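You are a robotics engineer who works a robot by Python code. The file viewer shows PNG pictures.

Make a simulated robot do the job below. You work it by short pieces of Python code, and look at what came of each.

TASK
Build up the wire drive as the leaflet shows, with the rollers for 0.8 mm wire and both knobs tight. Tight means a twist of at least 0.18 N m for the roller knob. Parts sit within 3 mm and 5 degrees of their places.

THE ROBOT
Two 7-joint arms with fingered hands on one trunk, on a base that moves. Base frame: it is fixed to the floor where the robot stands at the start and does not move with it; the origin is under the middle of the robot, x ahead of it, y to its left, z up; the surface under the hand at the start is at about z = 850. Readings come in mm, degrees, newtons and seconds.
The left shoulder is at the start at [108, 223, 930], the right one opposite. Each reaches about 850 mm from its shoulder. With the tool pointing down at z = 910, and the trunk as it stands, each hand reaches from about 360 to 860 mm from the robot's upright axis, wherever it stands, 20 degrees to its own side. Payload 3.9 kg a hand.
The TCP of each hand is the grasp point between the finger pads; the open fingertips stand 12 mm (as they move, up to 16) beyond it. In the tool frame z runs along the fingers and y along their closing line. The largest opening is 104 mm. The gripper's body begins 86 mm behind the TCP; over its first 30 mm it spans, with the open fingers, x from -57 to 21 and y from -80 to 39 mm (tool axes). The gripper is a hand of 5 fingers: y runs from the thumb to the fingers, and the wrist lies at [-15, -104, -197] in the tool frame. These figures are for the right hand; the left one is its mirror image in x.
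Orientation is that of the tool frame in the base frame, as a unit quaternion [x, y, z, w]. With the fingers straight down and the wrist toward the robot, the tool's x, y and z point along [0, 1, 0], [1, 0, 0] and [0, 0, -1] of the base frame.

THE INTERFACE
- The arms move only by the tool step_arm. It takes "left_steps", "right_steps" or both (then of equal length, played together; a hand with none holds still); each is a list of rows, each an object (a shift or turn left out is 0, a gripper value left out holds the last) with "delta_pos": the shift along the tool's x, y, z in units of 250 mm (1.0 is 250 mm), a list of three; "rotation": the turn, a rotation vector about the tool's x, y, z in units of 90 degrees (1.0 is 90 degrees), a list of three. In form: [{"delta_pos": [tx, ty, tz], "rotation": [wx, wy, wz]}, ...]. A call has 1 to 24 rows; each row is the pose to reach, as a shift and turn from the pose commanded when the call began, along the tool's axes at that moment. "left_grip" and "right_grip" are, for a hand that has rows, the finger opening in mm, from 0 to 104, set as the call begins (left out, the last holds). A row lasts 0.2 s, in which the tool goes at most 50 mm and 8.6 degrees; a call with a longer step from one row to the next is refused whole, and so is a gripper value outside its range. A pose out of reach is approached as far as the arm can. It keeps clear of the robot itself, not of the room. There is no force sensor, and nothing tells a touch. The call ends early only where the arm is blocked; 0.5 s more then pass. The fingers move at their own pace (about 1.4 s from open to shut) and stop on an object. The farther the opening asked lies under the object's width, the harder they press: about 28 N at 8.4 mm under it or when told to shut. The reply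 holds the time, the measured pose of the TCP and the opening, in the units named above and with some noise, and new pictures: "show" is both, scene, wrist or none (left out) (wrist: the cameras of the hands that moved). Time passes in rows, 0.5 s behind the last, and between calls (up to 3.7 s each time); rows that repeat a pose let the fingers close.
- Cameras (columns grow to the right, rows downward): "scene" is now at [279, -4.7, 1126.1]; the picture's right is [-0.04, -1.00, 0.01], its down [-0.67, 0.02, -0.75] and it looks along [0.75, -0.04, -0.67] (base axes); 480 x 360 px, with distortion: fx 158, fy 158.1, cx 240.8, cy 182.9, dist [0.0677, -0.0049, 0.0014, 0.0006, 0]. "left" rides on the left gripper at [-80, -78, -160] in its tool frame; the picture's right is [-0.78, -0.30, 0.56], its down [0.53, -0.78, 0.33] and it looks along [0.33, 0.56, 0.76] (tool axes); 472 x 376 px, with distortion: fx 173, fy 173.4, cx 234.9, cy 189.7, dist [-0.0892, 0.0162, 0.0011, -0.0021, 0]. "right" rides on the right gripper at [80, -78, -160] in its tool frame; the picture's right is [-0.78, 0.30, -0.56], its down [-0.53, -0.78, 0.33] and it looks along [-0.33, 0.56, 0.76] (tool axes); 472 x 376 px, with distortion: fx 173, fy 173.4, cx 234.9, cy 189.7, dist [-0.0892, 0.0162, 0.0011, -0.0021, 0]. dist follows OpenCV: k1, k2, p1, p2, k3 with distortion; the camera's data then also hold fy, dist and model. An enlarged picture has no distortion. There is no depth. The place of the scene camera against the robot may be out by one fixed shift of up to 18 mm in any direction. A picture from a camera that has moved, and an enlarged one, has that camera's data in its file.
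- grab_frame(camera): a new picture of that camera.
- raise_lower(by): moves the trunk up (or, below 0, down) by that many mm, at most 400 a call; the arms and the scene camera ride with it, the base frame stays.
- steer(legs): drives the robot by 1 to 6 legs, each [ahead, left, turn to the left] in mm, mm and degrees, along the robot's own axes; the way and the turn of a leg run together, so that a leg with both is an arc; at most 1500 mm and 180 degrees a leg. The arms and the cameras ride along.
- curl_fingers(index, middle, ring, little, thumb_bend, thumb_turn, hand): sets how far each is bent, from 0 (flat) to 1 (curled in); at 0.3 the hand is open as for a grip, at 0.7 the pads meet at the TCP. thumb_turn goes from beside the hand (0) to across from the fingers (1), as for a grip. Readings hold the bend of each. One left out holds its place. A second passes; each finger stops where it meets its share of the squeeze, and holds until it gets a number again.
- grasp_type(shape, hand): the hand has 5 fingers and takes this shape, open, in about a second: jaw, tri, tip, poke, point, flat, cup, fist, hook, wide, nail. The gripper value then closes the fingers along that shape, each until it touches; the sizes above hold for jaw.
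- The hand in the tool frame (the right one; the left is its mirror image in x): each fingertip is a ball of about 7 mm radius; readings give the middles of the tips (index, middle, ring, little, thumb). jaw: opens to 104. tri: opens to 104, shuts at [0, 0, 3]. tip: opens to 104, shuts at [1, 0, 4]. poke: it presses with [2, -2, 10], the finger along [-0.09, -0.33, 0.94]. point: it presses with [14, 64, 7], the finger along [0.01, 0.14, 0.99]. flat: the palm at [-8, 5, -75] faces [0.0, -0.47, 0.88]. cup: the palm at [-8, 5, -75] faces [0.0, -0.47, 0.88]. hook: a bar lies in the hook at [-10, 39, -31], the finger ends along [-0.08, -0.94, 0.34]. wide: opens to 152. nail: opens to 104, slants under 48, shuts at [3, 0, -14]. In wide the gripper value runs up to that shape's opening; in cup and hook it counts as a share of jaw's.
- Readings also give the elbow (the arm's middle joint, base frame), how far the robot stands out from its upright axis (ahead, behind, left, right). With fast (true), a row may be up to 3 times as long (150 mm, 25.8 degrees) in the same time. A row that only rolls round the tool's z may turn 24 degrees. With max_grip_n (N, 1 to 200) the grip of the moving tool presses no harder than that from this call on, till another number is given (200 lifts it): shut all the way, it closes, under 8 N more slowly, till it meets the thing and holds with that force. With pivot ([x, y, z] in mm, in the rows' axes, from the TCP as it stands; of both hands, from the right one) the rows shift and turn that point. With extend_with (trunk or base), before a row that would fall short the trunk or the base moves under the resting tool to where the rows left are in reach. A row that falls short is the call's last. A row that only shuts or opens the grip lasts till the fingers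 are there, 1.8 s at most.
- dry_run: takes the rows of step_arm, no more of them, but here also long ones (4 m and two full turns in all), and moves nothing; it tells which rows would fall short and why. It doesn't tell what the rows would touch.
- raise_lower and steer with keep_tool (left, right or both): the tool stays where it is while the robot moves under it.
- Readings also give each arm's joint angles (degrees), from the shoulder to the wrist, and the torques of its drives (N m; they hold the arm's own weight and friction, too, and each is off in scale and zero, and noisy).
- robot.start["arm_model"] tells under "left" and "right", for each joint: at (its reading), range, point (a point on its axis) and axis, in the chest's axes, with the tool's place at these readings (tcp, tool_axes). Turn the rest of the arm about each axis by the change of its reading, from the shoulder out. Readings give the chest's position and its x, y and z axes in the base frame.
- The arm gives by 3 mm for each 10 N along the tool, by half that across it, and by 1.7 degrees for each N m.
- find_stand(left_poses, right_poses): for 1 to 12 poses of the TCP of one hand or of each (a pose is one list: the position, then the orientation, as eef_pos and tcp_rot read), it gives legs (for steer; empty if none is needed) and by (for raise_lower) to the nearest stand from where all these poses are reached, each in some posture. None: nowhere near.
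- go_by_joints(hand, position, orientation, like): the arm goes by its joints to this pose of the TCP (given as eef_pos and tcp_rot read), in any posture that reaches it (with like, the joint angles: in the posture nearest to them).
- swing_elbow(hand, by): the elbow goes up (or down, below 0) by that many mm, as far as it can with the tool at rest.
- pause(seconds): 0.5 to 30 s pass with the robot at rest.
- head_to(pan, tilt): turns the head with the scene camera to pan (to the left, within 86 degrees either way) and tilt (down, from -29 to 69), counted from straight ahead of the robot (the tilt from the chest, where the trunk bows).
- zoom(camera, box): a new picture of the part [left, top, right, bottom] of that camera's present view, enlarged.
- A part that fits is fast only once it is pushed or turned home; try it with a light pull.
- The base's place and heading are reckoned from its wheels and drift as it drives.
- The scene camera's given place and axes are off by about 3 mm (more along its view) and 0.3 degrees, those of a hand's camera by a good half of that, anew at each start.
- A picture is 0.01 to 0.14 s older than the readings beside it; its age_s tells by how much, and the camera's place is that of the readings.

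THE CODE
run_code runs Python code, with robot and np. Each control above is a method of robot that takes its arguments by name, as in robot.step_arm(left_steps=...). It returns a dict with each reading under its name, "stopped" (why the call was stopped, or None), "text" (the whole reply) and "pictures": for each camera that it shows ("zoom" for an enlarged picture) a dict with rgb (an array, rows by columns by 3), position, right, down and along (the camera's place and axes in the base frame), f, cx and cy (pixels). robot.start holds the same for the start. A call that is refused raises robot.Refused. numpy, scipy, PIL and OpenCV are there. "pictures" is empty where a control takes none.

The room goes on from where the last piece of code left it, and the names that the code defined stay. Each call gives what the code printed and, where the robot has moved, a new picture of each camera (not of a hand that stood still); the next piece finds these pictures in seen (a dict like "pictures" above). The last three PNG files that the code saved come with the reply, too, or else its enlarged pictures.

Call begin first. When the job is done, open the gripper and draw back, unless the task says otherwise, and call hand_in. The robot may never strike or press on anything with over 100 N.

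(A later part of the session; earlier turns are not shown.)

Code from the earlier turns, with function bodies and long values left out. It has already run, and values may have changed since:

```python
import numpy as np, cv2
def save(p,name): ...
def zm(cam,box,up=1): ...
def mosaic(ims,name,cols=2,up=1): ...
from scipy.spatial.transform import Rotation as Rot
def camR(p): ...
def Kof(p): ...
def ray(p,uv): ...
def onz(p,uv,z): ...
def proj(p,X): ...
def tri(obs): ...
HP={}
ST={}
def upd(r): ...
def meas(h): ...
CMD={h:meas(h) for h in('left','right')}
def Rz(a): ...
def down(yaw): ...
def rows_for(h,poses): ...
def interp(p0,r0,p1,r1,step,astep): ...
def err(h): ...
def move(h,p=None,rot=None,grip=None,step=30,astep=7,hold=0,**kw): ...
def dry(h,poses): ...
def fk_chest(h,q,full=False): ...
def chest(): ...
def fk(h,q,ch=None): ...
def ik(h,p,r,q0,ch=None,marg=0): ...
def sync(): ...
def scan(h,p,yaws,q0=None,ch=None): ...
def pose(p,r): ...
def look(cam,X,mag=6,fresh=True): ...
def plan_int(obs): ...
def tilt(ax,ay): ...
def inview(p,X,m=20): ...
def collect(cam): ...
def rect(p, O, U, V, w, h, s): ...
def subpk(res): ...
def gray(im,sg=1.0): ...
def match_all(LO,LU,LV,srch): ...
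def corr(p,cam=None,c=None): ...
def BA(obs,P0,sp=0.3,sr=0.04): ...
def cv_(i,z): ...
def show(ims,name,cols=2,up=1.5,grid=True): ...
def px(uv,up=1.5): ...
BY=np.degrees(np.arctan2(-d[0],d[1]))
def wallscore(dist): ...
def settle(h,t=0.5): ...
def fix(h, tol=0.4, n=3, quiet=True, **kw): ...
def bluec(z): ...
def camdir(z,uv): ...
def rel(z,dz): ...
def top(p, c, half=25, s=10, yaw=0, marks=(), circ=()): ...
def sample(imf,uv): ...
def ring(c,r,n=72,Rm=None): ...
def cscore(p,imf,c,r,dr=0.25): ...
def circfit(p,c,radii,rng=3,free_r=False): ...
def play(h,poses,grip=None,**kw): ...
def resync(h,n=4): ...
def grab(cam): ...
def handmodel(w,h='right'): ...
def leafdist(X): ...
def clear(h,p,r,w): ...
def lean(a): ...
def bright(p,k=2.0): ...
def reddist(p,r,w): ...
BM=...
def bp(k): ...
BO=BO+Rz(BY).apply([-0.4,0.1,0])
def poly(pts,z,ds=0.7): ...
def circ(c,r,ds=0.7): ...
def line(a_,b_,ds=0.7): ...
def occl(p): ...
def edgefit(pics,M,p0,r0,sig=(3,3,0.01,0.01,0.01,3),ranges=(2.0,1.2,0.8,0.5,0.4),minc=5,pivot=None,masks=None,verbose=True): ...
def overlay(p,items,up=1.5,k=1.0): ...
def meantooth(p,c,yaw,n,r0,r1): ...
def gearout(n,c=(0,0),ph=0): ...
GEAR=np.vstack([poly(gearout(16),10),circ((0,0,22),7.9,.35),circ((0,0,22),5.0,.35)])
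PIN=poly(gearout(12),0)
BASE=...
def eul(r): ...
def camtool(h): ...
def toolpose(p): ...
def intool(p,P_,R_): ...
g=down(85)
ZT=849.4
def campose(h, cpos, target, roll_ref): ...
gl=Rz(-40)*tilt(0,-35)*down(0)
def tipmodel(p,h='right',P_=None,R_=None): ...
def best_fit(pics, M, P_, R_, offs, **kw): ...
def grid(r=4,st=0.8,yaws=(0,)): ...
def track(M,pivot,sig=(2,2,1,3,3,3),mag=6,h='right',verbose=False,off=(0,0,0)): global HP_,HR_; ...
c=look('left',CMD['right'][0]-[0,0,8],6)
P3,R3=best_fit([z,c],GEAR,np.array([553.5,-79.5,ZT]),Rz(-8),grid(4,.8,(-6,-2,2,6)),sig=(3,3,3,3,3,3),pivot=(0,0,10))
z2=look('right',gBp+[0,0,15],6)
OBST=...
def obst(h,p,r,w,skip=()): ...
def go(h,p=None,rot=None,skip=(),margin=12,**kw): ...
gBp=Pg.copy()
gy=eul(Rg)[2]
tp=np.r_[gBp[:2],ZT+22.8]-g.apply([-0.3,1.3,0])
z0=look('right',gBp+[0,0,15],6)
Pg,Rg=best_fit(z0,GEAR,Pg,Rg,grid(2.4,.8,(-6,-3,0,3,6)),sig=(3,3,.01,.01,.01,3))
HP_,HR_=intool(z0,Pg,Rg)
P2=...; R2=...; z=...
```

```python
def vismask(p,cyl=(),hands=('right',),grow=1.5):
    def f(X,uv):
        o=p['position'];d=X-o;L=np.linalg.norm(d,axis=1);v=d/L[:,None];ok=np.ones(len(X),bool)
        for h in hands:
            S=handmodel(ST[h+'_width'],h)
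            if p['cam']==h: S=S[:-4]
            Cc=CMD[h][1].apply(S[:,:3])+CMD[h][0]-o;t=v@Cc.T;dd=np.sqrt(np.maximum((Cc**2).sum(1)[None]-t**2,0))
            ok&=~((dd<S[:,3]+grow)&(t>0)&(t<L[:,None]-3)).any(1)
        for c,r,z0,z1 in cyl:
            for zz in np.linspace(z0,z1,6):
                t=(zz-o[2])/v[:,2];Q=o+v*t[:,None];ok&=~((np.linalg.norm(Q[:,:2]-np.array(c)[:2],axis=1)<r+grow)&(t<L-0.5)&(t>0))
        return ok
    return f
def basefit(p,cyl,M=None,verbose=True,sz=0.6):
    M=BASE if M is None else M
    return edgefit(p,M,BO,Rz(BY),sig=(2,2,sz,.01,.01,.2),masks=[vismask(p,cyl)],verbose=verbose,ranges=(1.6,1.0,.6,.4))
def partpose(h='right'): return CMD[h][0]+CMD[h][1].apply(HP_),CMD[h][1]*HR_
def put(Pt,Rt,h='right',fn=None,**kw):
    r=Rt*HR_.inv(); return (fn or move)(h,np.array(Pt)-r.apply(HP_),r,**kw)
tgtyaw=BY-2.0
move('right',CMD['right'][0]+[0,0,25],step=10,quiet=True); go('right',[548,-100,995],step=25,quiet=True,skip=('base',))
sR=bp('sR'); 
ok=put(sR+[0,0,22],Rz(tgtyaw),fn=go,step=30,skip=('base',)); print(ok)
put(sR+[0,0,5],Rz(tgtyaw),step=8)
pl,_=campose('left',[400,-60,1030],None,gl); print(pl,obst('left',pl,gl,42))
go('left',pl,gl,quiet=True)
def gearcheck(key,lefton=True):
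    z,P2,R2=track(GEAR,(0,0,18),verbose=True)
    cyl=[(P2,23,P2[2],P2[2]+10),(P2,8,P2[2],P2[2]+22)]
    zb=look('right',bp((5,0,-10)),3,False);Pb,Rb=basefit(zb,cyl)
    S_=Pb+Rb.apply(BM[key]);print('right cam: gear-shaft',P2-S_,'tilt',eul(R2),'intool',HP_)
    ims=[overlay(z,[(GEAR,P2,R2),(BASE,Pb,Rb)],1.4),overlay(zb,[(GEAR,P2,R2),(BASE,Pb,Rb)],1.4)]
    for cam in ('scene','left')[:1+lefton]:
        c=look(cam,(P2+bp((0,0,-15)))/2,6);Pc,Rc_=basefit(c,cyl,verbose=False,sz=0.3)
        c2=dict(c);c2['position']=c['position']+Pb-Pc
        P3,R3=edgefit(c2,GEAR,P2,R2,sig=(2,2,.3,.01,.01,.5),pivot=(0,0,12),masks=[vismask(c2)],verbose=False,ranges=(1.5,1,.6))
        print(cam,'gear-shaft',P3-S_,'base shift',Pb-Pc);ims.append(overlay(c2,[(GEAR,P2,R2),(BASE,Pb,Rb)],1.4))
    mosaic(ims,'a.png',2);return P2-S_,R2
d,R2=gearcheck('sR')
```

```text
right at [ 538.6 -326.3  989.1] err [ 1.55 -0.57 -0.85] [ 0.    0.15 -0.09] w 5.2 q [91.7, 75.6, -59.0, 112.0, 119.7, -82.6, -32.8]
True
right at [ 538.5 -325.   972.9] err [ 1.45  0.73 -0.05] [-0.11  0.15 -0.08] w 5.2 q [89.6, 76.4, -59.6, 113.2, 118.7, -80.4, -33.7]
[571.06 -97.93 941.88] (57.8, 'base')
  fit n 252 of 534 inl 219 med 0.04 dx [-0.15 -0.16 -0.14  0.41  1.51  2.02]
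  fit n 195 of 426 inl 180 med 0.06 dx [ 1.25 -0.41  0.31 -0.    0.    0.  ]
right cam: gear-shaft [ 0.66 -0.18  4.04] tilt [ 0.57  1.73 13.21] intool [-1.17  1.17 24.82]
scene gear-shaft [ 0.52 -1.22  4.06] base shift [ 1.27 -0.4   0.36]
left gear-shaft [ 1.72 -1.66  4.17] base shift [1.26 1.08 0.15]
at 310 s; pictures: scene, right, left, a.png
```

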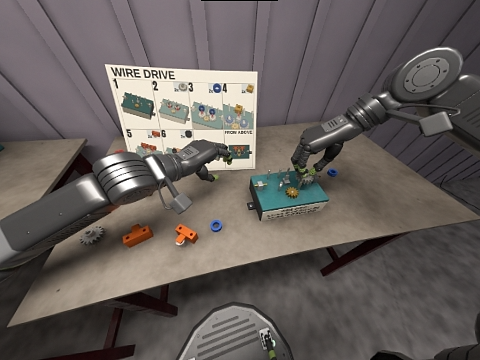

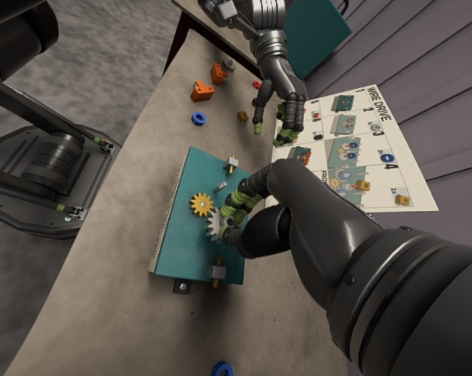

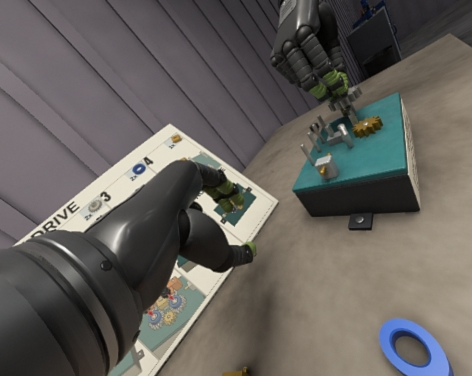

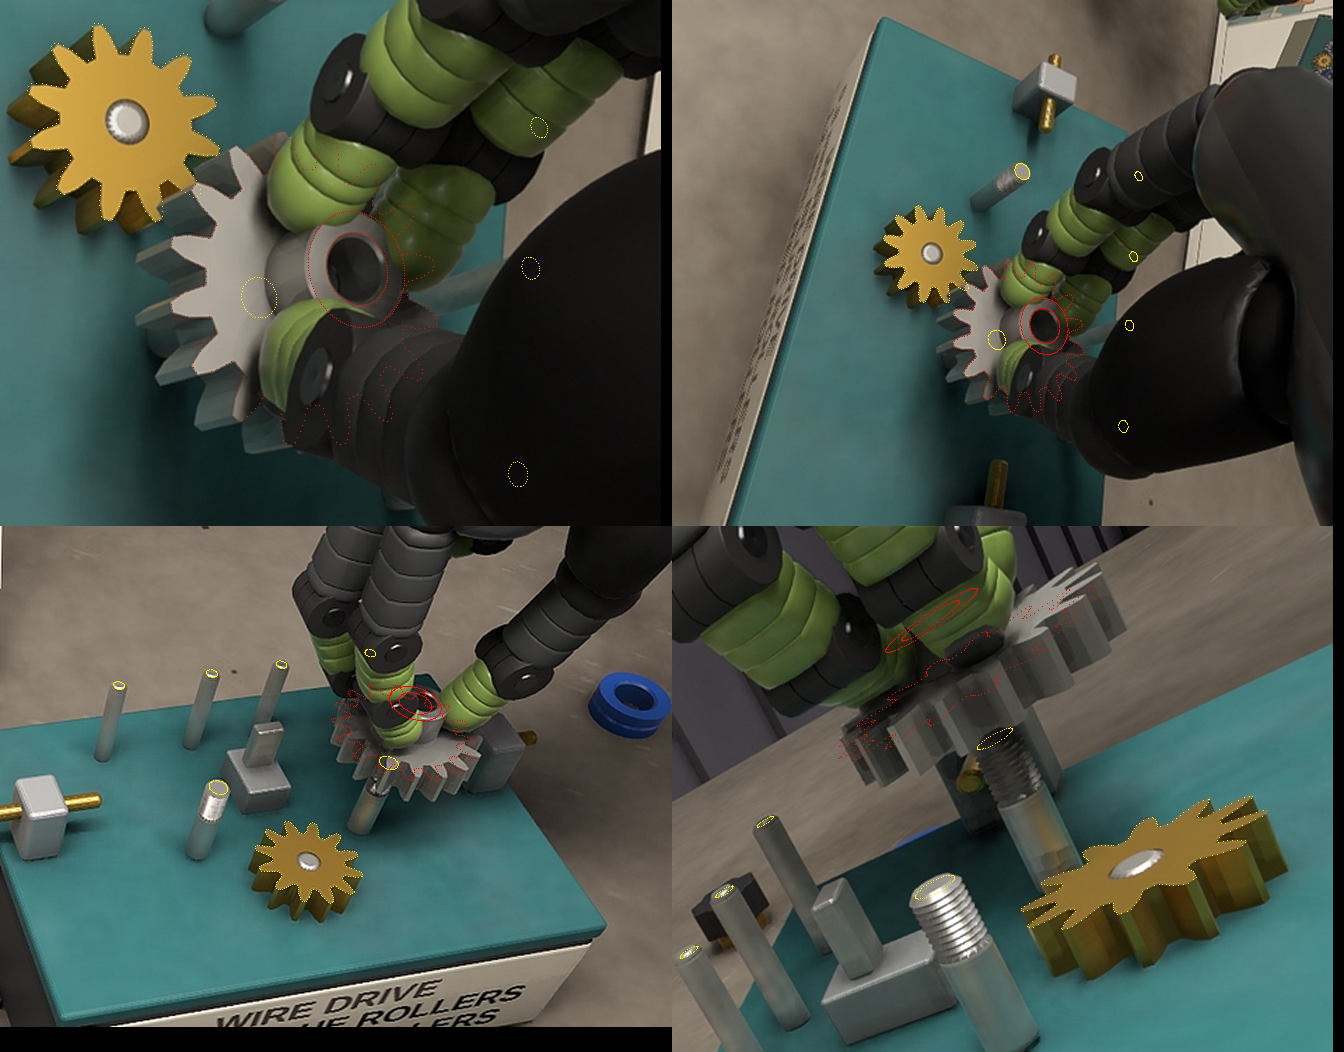

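```python
def check(M,key,pivot,cyls,cams=('scene','left'),sig=(2,2,1,3,3,3),up=1.3,zb_at=(5,0,-10),name='a.png',Mshow=None):
    # part pose against the base, from the hand camera and the others together
    global HP_,HR_
    z,P2,R2=track(M,pivot,sig=sig)
    cyl=[(P2+R2.apply([x,y,0]),r,P2[2]+z0,P2[2]+z1) for x,y,r,z0,z1 in cyls]+STATIC
    zb=look('right',bp(zb_at),3,False);Pb,Rb=basefit(zb,cyl,verbose=False)
    S_=Pb+Rb.apply(BM[key] if isinstance(key,str) else key);pics=[z];mk=[None]
    for cam in cams:
        c=look(cam,(P2+R2.apply(pivot)+bp((0,0,-15)))/2,6);Pc,Rc_=basefit(c,cyl,verbose=False,sz=0.5)
        c2=dict(c);c2['position']=c['position']+Pb-Pc;pics.append(c2);mk.append(vismask(c2))
    P3,R3=edgefit(pics,M,P2,R2,sig=(2,2,2,sig[3]/2,sig[4]/2,sig[5]/2),pivot=pivot,masks=mk,verbose=False,ranges=(1.2,.8,.5)) if cams else (P2,R2)
    print('hand cam:',P2-S_,eul(R2),'| joint:',P3-S_,eul(R3),'| in tool',HP_,'w',ST['right_width'],'zerr',round(err('right')[0][2],1))
    mosaic([overlay(p,[(M if Mshow is None else Mshow,P3,R3),(BASE,Pb,Rb)],up) for p in pics],name,len(pics));return P3-S_,R3,P2-S_,R2
STATIC=[]
def adjust(d,R_,dwant,Rwant,step=3,gain=1.0,**kw):
    # move the part from the measured offset and attitude to the wanted ones, turning about the part's origin
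    P_,r_=CMD['right'];o=P_+r_.apply(HP_);dR=Rot.from_rotvec((Rwant*R_.inv()).as_rotvec()*gain)
    sh_=np.array(dwant)-d; sh_[:2]*=gain
    return move('right',o+sh_+dR.apply(P_-o),dR*r_,step=step,astep=3,quiet=True,**kw)
GC=[(0,0,23,0,10),(0,0,8,0,22)]
adjust(np.array([0.4,-0.6,4.6]),R2,[0,0,2],Rz(tgtyaw))
d,R3,dh,Rh=check(GEAR,'sR',(0,0,18),GC)
if np.linalg.norm(d[:2])<1.0:
    adjust(d,Rh,[0,0,-4],Rz(tgtyaw),step=2,gain=0.7); d,R3,dh,Rh=check(GEAR,'sR',(0,0,18),GC,name='b.png')
```

```text
hand cam: [-1.15  0.14  0.51] [-2.71  0.32 11.56] | joint: [-1.53 -0.39  1.6 ] [-2.9  -0.14  9.62] | in tool [-0.26  0.75 24.57] w 6.3 zerr -0.8
at 311 s; pictures: scene, right, a.png
```

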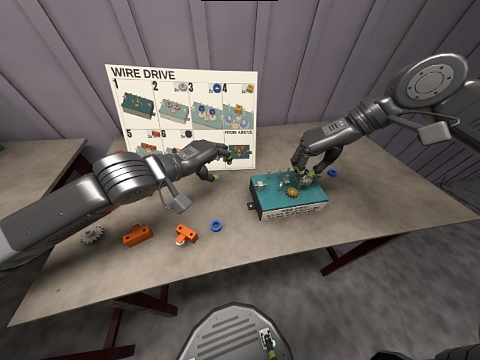

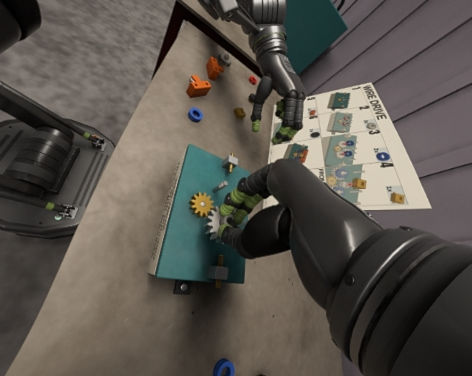

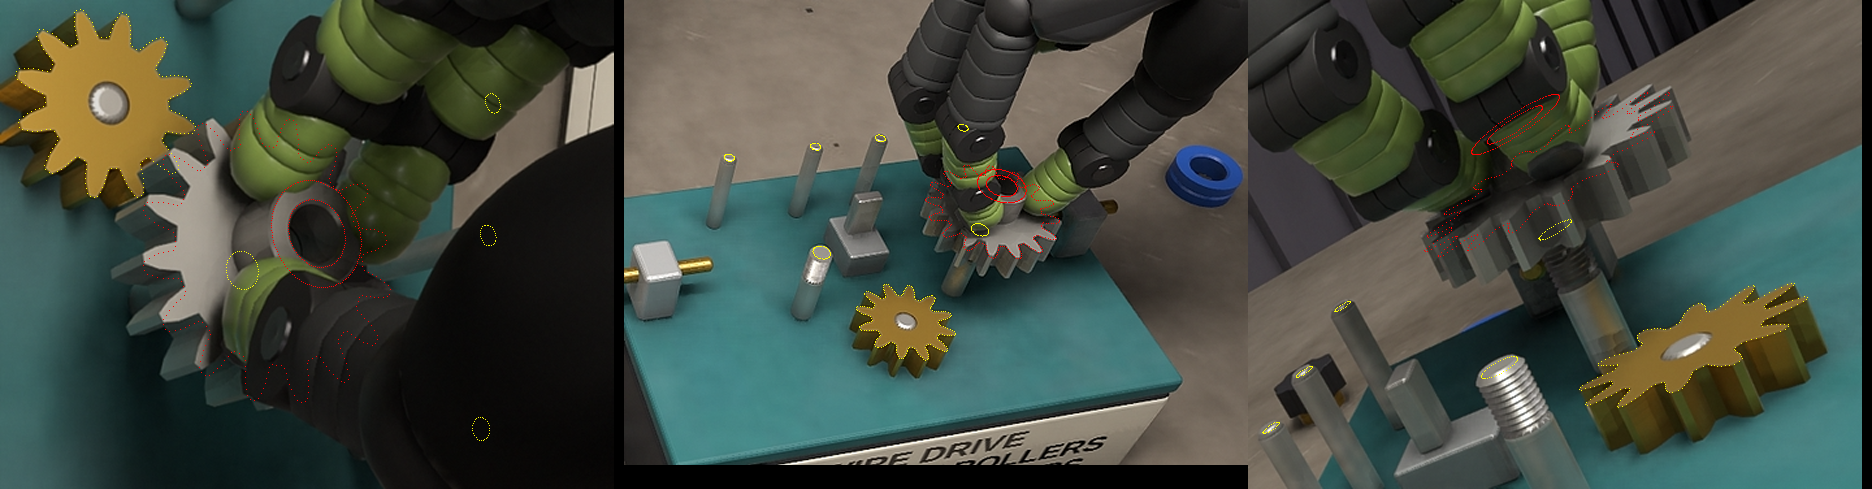

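```python
adjust(np.array([-1.35,-0.1,1.2]),Rh,[0,0,1.2],Rz(tgtyaw),gain=0.75)
d,R3,dh,Rh=check(GEAR,'sR',(0,0,18),GC)
if np.linalg.norm((d+dh)[:2]/2)<1.2:
    adjust((d+dh)/2,Rh,[0,0,-4.5],Rz(tgtyaw),step=2,gain=0.5); d,R3,dh,Rh=check(GEAR,'sR',(0,0,18),GC)
```

```text
hand cam: [-0.35 -0.28  1.6 ] [-1.4  -0.33  9.32] | joint: [-0.77 -0.7   2.7 ] [-1.06 -0.76  6.93] | in tool [-0.52  0.62 24.53] w 6.4 zerr 0.2
hand cam: [ 0.49  0.88 -5.01] [ 1.72 -1.79 10.52] | joint: [ 0.2   0.47 -4.25] [ 1.63 -1.99 10.4 ] | in tool [-1.73  1.27 24.54] w 7.0 zerr -1.0
at 313 s; pictures: scene, right, a.png
```

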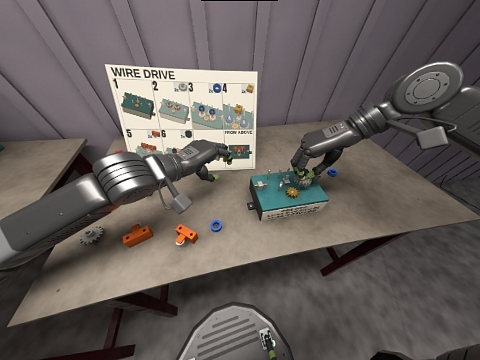

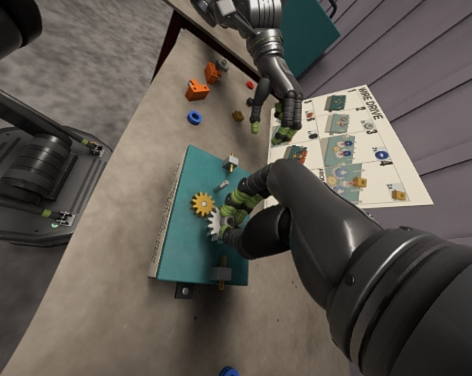

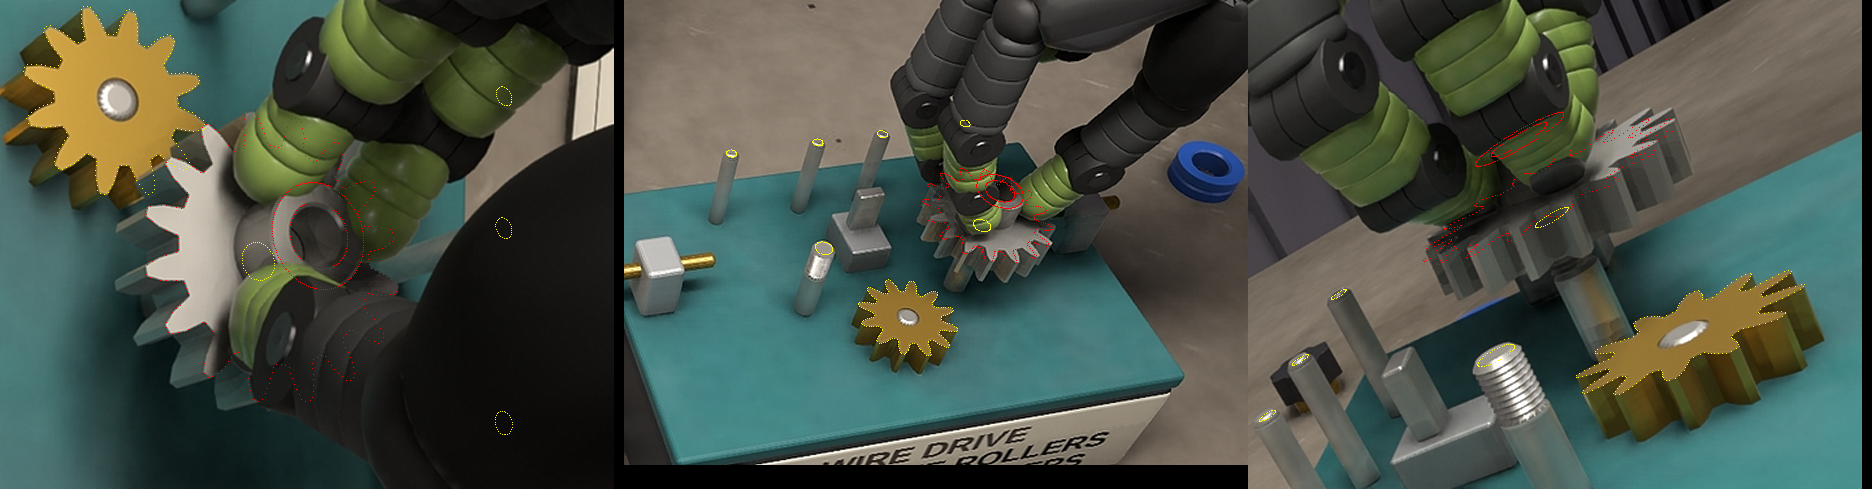

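```python
adjust((d+dh)/2,Rh,[0,0,-12],Rz(tgtyaw),step=2.5,gain=0.4); d,R3,dh,Rh=check(GEAR,'sR',(0,0,18),GC,cams=('scene',))
if d[2]<-10:
    adjust((d+dh)/2,Rh,[0,0,-20.5],Rz(tgtyaw),step=2.5,gain=0.4); d,R3,dh,Rh=check(GEAR,'sR',(0,0,18),GC)
```

```text
hand cam: [  0.64   1.2  -12.35] [ 1.37 -0.65 10.93] | joint: [ -0.4    0.25 -10.43] [ 1.44 -0.35 11.07] | in tool [-1.7   1.3  24.53] w 7.0 zerr -0.3
hand cam: [  0.64   0.57 -21.22] [ 0.91 -0.4  12.04] | joint: [  0.37   0.33 -20.65] [ 1.1  -0.42 12.1 ] | in tool [-1.73  1.43 24.57] w 7.1 zerr -0.2
at 315 s; pictures: scene, right, a.png
```

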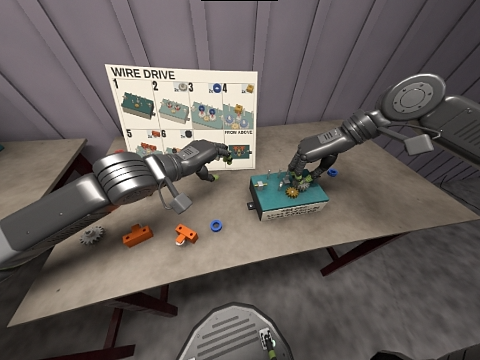

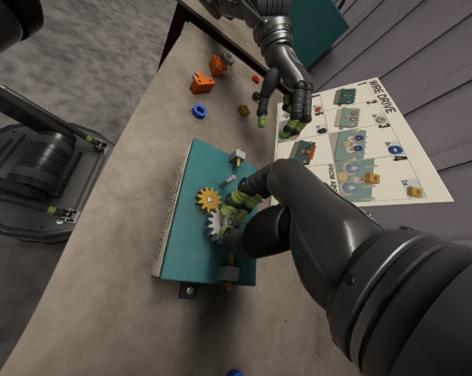

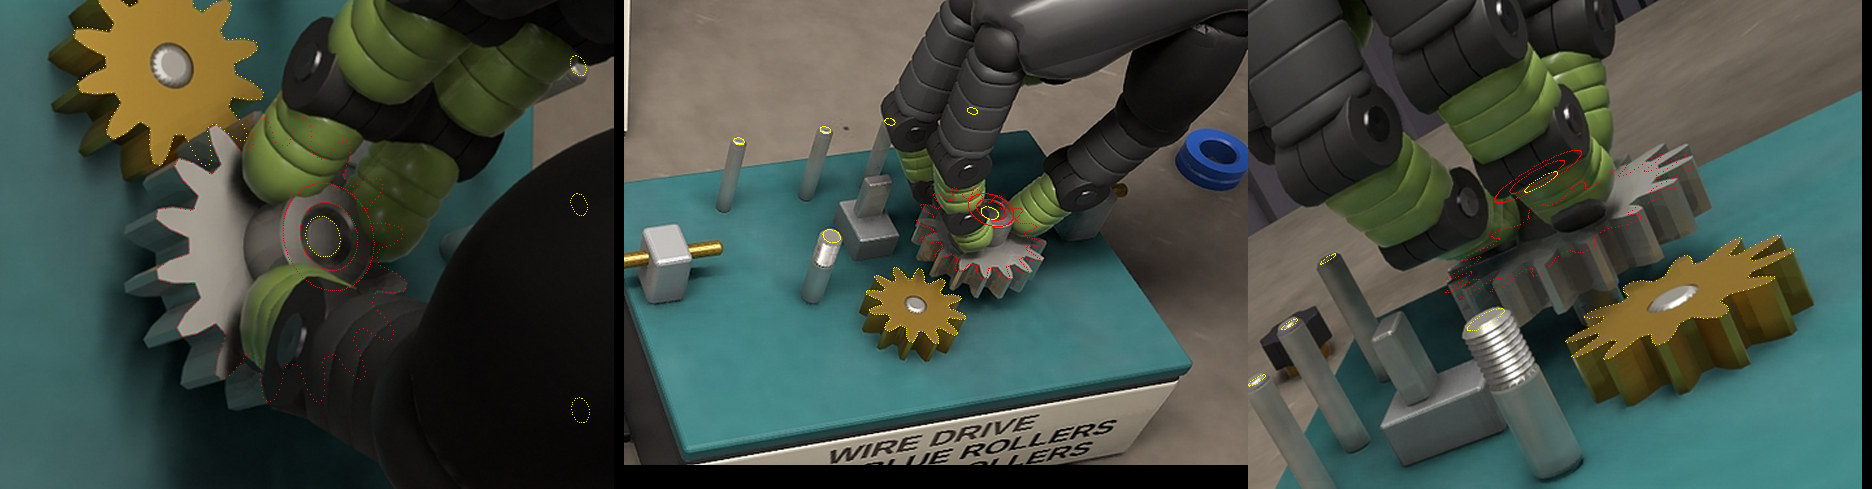

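```python
adjust(d,Rh,[0,0,-26],Rz(tgtyaw),step=1.5,gain=0.8); d,R3,dh,Rh=check(GEAR,'sR',(0,0,18),GC,cams=('scene',))
if dh[2]<-24.5:
    adjust(dh,Rh,[dh[0],dh[1],-32.5],Rz(tgtyaw),step=2,gain=0.3); d,R3,dh,Rh=check(GEAR,'sR',(0,0,18),GC)
```

```text
hand cam: [  0.85   1.08 -27.02] [-0.11 -0.63 12.11] | joint: [  1.12   1.14 -27.16] [-0.21 -1.18 11.85] | in tool [-1.99  1.37 24.43] w 7.1 zerr -0.7
hand cam: [  0.89   0.88 -31.88] [-0.16 -0.27 12.04] | joint: [ -0.02   0.1  -30.75] [-0.8   1.07 12.19] | in tool [-1.81  1.16 24.29] w 7.1 zerr -0.1
at 318 s; pictures: scene, right, a.png
```

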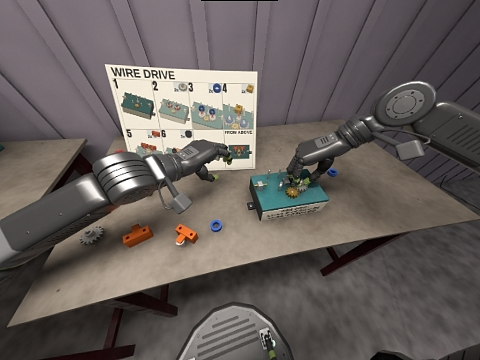

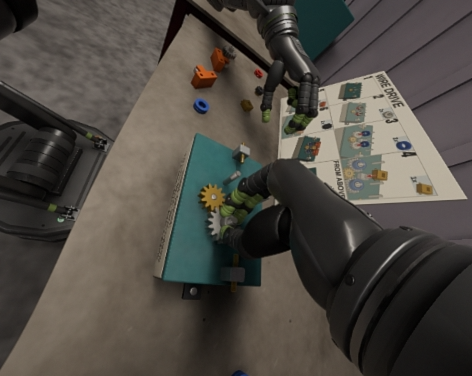

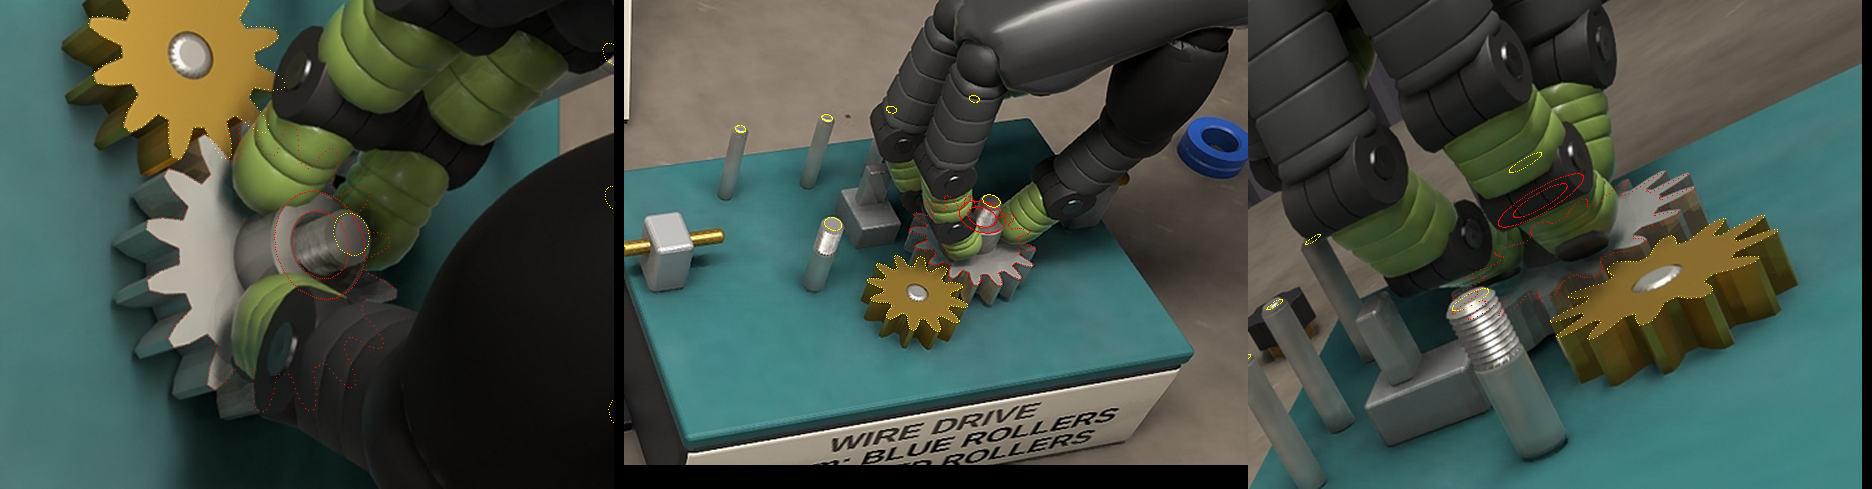

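```python
move('right',CMD['right'][0]+[0,0,-1.5],quiet=True)
move('right',grip=24,hold=2,quiet=True)
move('right',CMD['right'][0]+[0,0,60],step=10,quiet=True)
def survey(items,cams=('right','scene','left'),at=(5,0,-15),name='a.png',up=1.3,sig=(2,2,3,2,2,3),mags=(4,6,6)):
    pics=[]
    for cam,mg in zip(cams,mags):
        c=look(cam,bp(at),mg);Pc,Rc_=basefit(c,STATIC,verbose=False,sz=0.5);c2=dict(c);c2['position']=c['position']+BO-Pc;pics.append(c2)
    out=[]
    for M,P_,R_ in items:
        P3,R3=edgefit(pics,M,P_,R_,sig=sig,masks=[vismask(c) for c in pics],verbose=True,ranges=(1.5,1,.6,.4));out.append((M,P3,R3))
        print('in base frame',Rz(-BY).apply(P3-BO),eul(Rz(-BY)*R3))
    mosaic([overlay(p,out+[(BASE,BO,Rz(BY))],up) for p in pics],name,len(pics));return out,pics
o,pics=survey([(GEAR,bp((0,-30,-32.6)),Rz(12))])
print(edgefit(pics[0],PIN,bp((-18.03,0,-22.6)),Rz(BY),sig=(1,1,.01,.01,.01,3))[1].as_euler('xyz',degrees=True)[2]-BY)
```

```text
fit n 1487 of 1602 inl 1031 med 0.12 dx [-0.51  0.09 -0.11 -0.02  0.28 -1.36]
in base frame [ -0.48 -29.8  -32.71] [ 0.04  0.27 -2.54]
  fit n 178 of 216 inl 163 med 0.05 dx [-0.03 -0.02 -0.   -0.    0.   -0.13]
-0.1281770931613302
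at 322 s; pictures: scene, right, a.png
```

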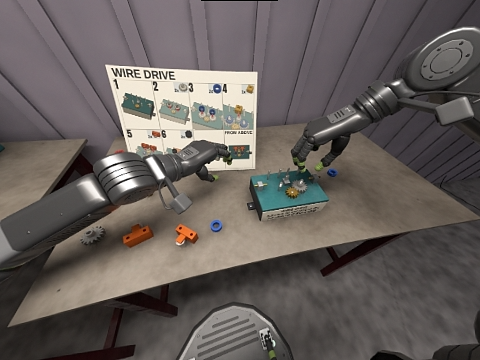

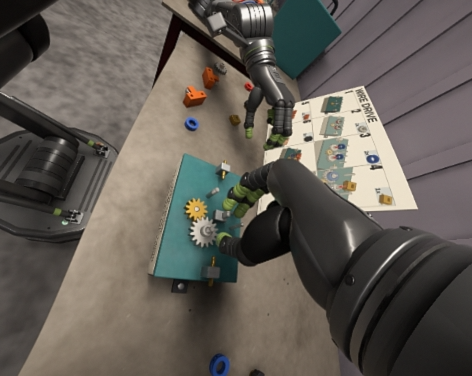

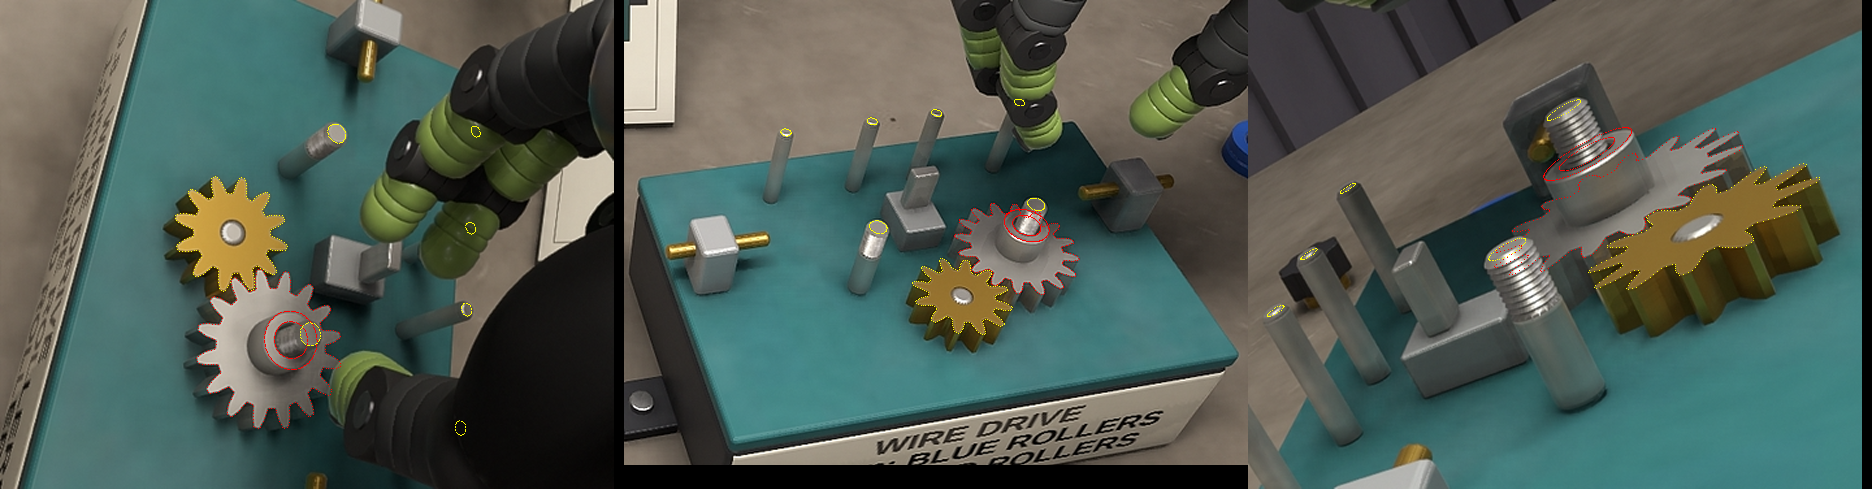

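```python
STATIC=[(bp('sR'),23,BO[2]-33,BO[2]-22.7),(bp('sR'),8,BO[2]-23,BO[2]-10.7)]
p=HP[(45,25)];print('welder corner',onz(p,(198,160),850),onz(p,(234,130),850))
OBS=(pl.copy(),gl)
OBST['welder']=(640,680,230,1250)
PARK=(np.array([300,360,1080.]),down(10))
print(go('left',[520,0,1030],Rz(-20)*tilt(0,-20)*down(0),quiet=True) and go('left',*PARK,quiet=True))
gA=np.array([410,201,ZT])
print(go('right',[500,-120,1000],down(80),quiet=True) and go('right',[440,170,950],down(80)))
a=look('right',gA+[0,0,12],5);b=look('scene',gA+[0,0,12],6)
show([a,top(a,gA+[0,0,22],30,9,0)],'a.png',2,1.2)
```

```text
welder corner [475.23 628.55 850.  ] [733.95 677.14 850.  ]
True
right at [438.9 171.6 949.6] err [-1.1  1.6 -0.4] [-0.01 -0.11  0.02] w 23.9 q [108.2, -5.0, -85.0, 82.3, 82.7, -61.6, 27.4]
True
at 333 s; pictures: scene, right, left, a.png
```

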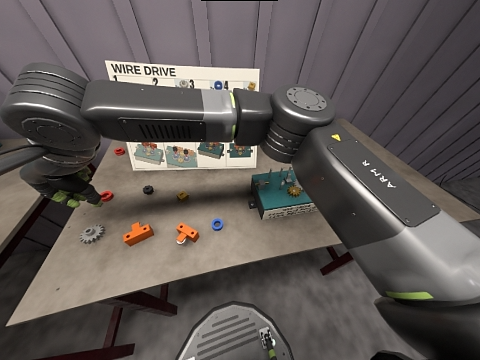

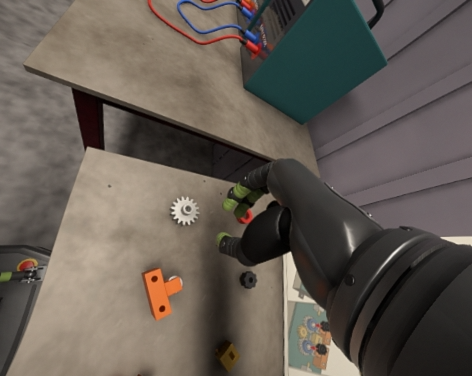

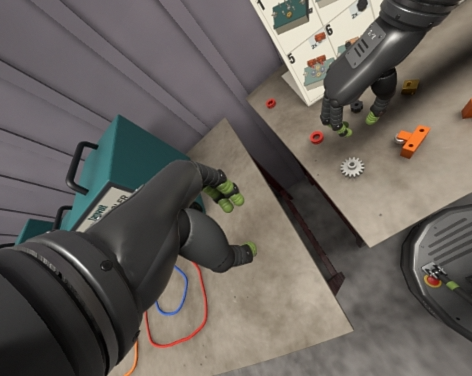

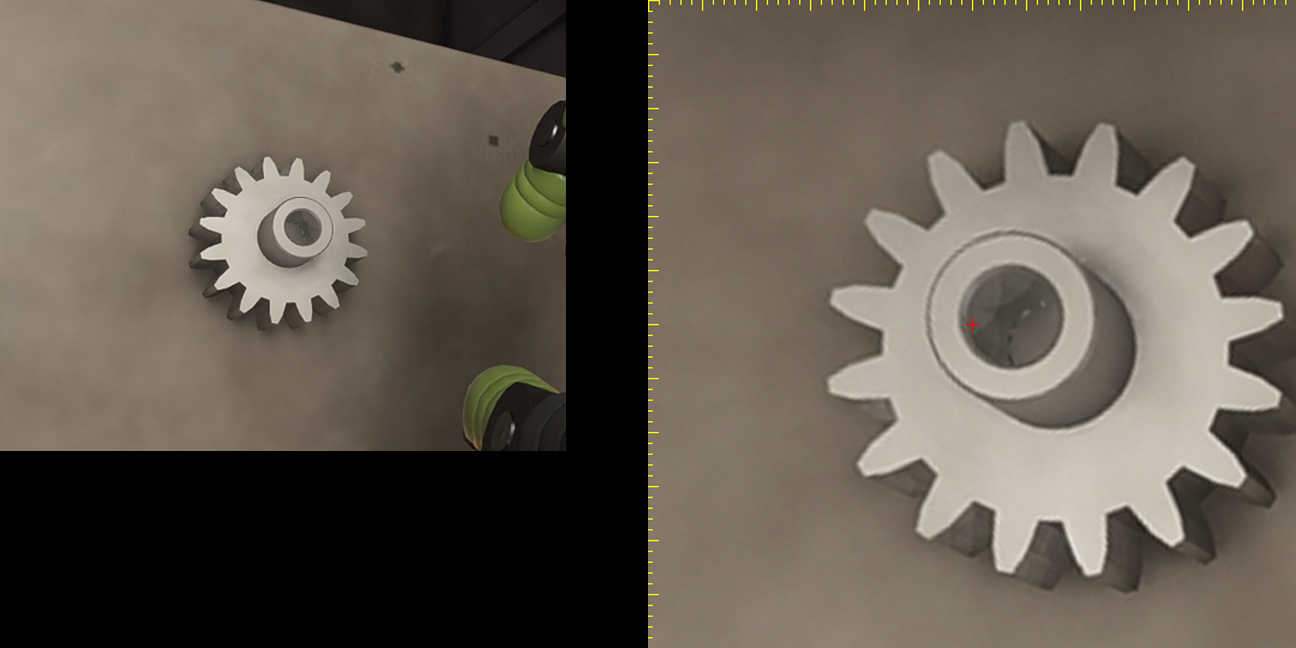

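```python
Pg,Rg=best_fit(a,GEAR,np.array([411,197.4,ZT]),Rz(10),grid(1.6,.8,(-3,0,3)),sig=(3,3,.01,.01,.01,3));print(Pg,eul(Rg))
def center(M,P_,R_,g,intool_xy,heights,pivot,grip,h='right',sig=(3,3,.01,.01,.01,3),step=10):
    # come down over a part that stands on the table; returns the TCP (at the part's origin height) that centres it
    est=[];P_=np.array(P_,float);aim=P_-g.apply([*intool_xy,0])
    for hz in heights:
        move(h,aim+[0,0,hz],g,grip=grip,step=step,quiet=True)
        z=look(h,P_+R_.apply(pivot),6);P_,R_=edgefit(z,M,P_,R_,sig=sig,masks=[vismask(z,hands=(h,),grow=0)],verbose=False)
        it,_=intool(z,P_,R_);e=CMD[h][0]+g.apply(it);est.append(e);print('  hz',hz,'in tool',it,'yaw',round(eul(R_)[2],1),'cmd-frame',e)
        w=np.arange(1,len(est)+1)**2.;m=np.average(est,0,weights=w);aim=np.r_[m[:2],np.mean(est,0)[2]]-g.apply([*intool_xy,0])
    return aim,P_,R_,z
g=down(80)
aim,Pg,Rg,z=center(GEAR,Pg,Rg,g,(-0.6,1.2),(60,45,33),(0,0,15),18)
move('right',aim+[0,0,23.2],g,step=3,hold=1);print(ST['right_fingertips'])
z=look('right',Pg+[0,0,15],6);Pg,Rg=edgefit(z,GEAR,Pg,Rg,sig=(3,3,.01,.01,.01,3));print(intool(z,Pg,Rg)[0])
mosaic([overlay(z,[(GEAR,Pg,Rg)],1.1)],'a.png',1)
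```

```text
fit n 534 of 534 inl 465 med 0.06 dx [-0.18  0.19 -0.   -0.    0.   -0.45]
[410.82 197.59 849.4 ] [-0.    0.    9.55]
  hz 60 in tool [-0.6   0.5  59.11] yaw 9.3 cmd-frame [410.7  196.9  850.29]
  hz 45 in tool [-0.73  2.91 46.42] yaw 9.4 cmd-frame [411.13 198.56 848.87]
  hz 33 in tool [-0.29  0.9  33.73] yaw 9.4 cmd-frame [410.68 197.99 848.85]
right at [408.6 197.3 873.2] err [-1.41  0.3   0.66] [0.   0.   0.02] w 17.6 q [102.2, -10.4, -92.5, 81.4, 74.2, -55.1, 34.1]
[[8.5, 16.2, 4.2], [-9.2, 15.9, 4.3], [-24.6, -6.6, -54.8], [-35.2, -8.7, -61.5], [0.3, -16.8, 3.4]]
  fit n 363 of 534 inl 277 med 0.11 dx [-1.19 -0.36 -0.    0.    0.   -0.05]
[-0.34 -0.44 22.44]
at 338 s; pictures: scene, right, a.png
```

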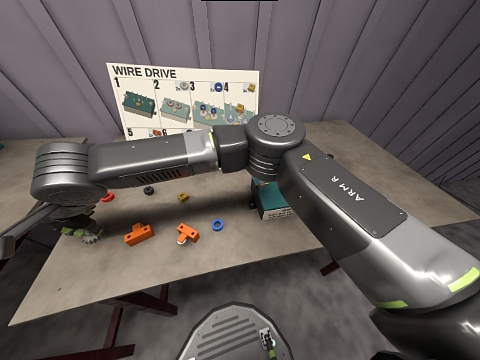

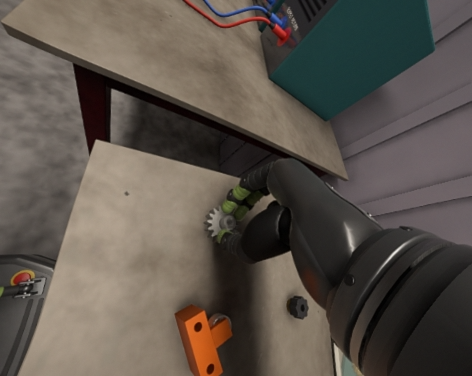

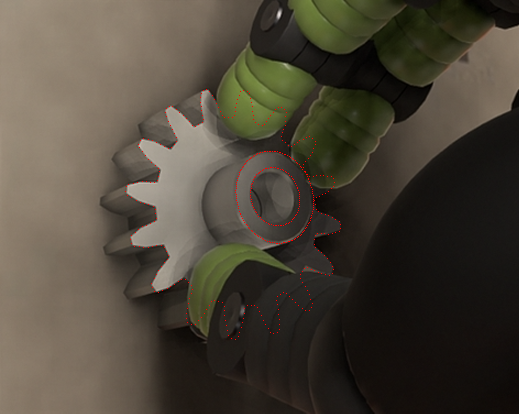

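```python
move('right',grip=0,max_grip_n=12,hold=2); print(ST['right_fingertips'])
z0=look('right',Pg+[0,0,15],6)
Pg,Rg=best_fit(z0,GEAR,Pg,Rg,grid(2.4,.8,(-6,-3,0,3,6)),sig=(3,3,.01,.01,.01,3));HP_,HR_=intool(z0,Pg,Rg);print(Pg,eul(Rg),HP_)
move('right',CMD['right'][0]+[0,0,7],g,step=3,hold=1)
for i in range(3):
    z,P2,R2=track(GEAR,(0,0,18),sig=(2,2,2,3,3,3),verbose=True); print(ST['right_width'],HP_,eul(R2),P2[2],ST['right_fingertips'][:2],ST['right_fingertips'][4]); upd(robot.pause(seconds=0.7))
mosaic([overlay(z0,[(GEAR,Pg,Rg)],1.1),overlay(z,[(GEAR,P2,R2)],1.1)],'a.png',2)
```

```text
right at [408.6 197.2 873. ] err [-1.41  0.2   0.46] [-0.01 -0.11  0.02] w 8.4 q [102.2, -10.4, -92.5, 81.4, 74.2, -55.1, 34.1]
[[8.6, 11.1, 3.5], [-8.9, 9.7, 3.2], [-24.7, -6.6, -59.0], [-35.9, -6.9, -66.0], [-0.4, -10.5, 2.6]]
  fit n 255 of 534 inl 195 med 0.1 dx [-0.19 -0.05 -0.    0.    0.    0.54]
[410.91 196.69 849.4 ] [0.   0.   6.93] [-0.81  0.58 22.32]
right at [410.5 197.7 879.4] err [ 0.49  0.7  -0.14] [-0.11  0.01  0.02] w 7.7 q [102.7, -10.4, -91.9, 81.4, 74.7, -55.7, 33.9]
  fit n 254 of 534 inl 231 med 0.05 dx [ 0.76  0.59 -2.14 -0.57  1.27  0.47]
7.7 [-1.09  1.05 24.45] [-0.42  1.42  7.34] 853.923946994397 [[8.6, 11.1, 3.5], [-8.9, 9.7, 3.2]] [-0.4, -10.5, 2.6]
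  fit n 274 of 534 inl 247 med 0.05 dx [ 0.26  0.15 -0.55 -0.08  0.37  0.04]
7.7 [-1.21  1.2  25.  ] [-0.43  1.8   7.41] 853.3936376742156 [[8.6, 11.1, 3.5], [-8.9, 9.7, 3.2]] [-0.4, -10.5, 2.6]
  fit n 255 of 534 inl 231 med 0.05 dx [-0.02  0.    0.06  0.04 -0.11  0.01]
7.7 [-1.22  1.22 24.94] [-0.41  1.69  7.42] 853.3395989220785 [[8.6, 11.1, 3.5], [-8.9, 9.7, 3.2]] [-0.4, -10.5, 2.6]
at 342 s; pictures: scene, right, a.png
```

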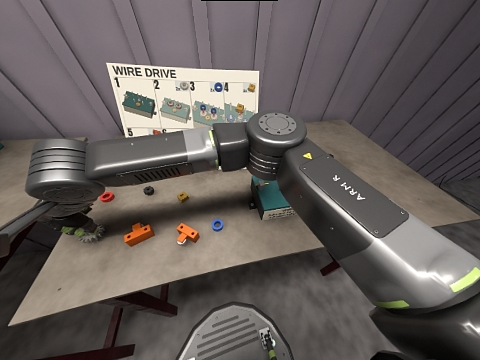

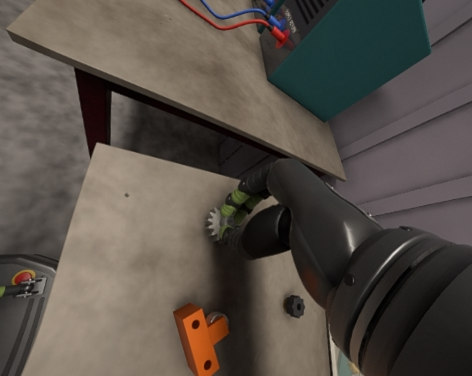

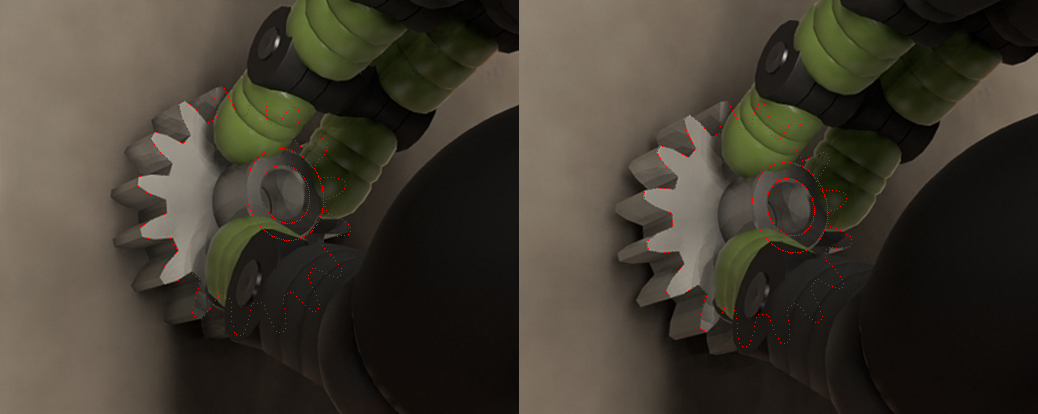

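```python
del OBST['gearA']
tgtyaw=BY+2.0; sL=bp('sL')
move('right',CMD['right'][0]+[0,0,50],step=12,quiet=True)
ok=go('right',[490,-90,975],step=35,quiet=True) and go('right',[505,-170,995],step=30,quiet=True) and put(sL+[0,0,22],Rz(tgtyaw),fn=go,step=30,skip=('base',),quiet=True); print(ok)
resync('right',3)
put(sL+[0,0,5],Rz(tgtyaw),step=8)
OBS=(campose('left',[390,-10,1030],None,gl)[0],gl)
print(go('left',[520,60,1030],Rz(-20)*tilt(0,-20)*down(0),quiet=True,step=45) and go('left',*OBS,quiet=True))
d,R3,dh,Rh=check(GEAR,'sL',(0,0,18),GC)
```

```text
True
right at [ 524.2 -268.4  972.3] err [ 1.22 -0.94 -0.84] [-0.12  0.21 -0.1 ] w 6.6 q [102.2, 72.0, -72.9, 119.7, 114.4, -71.4, -22.8]
True
hand cam: [ 2.33 -0.37  3.3 ] [ 0.55  0.   15.81] | joint: [ 1.68 -0.87  4.24] [ 0.58  0.54 16.  ] | in tool [-1.4   1.01 24.78] w 6.6 zerr -1.7
at 355 s; pictures: scene, right, left, a.png
```

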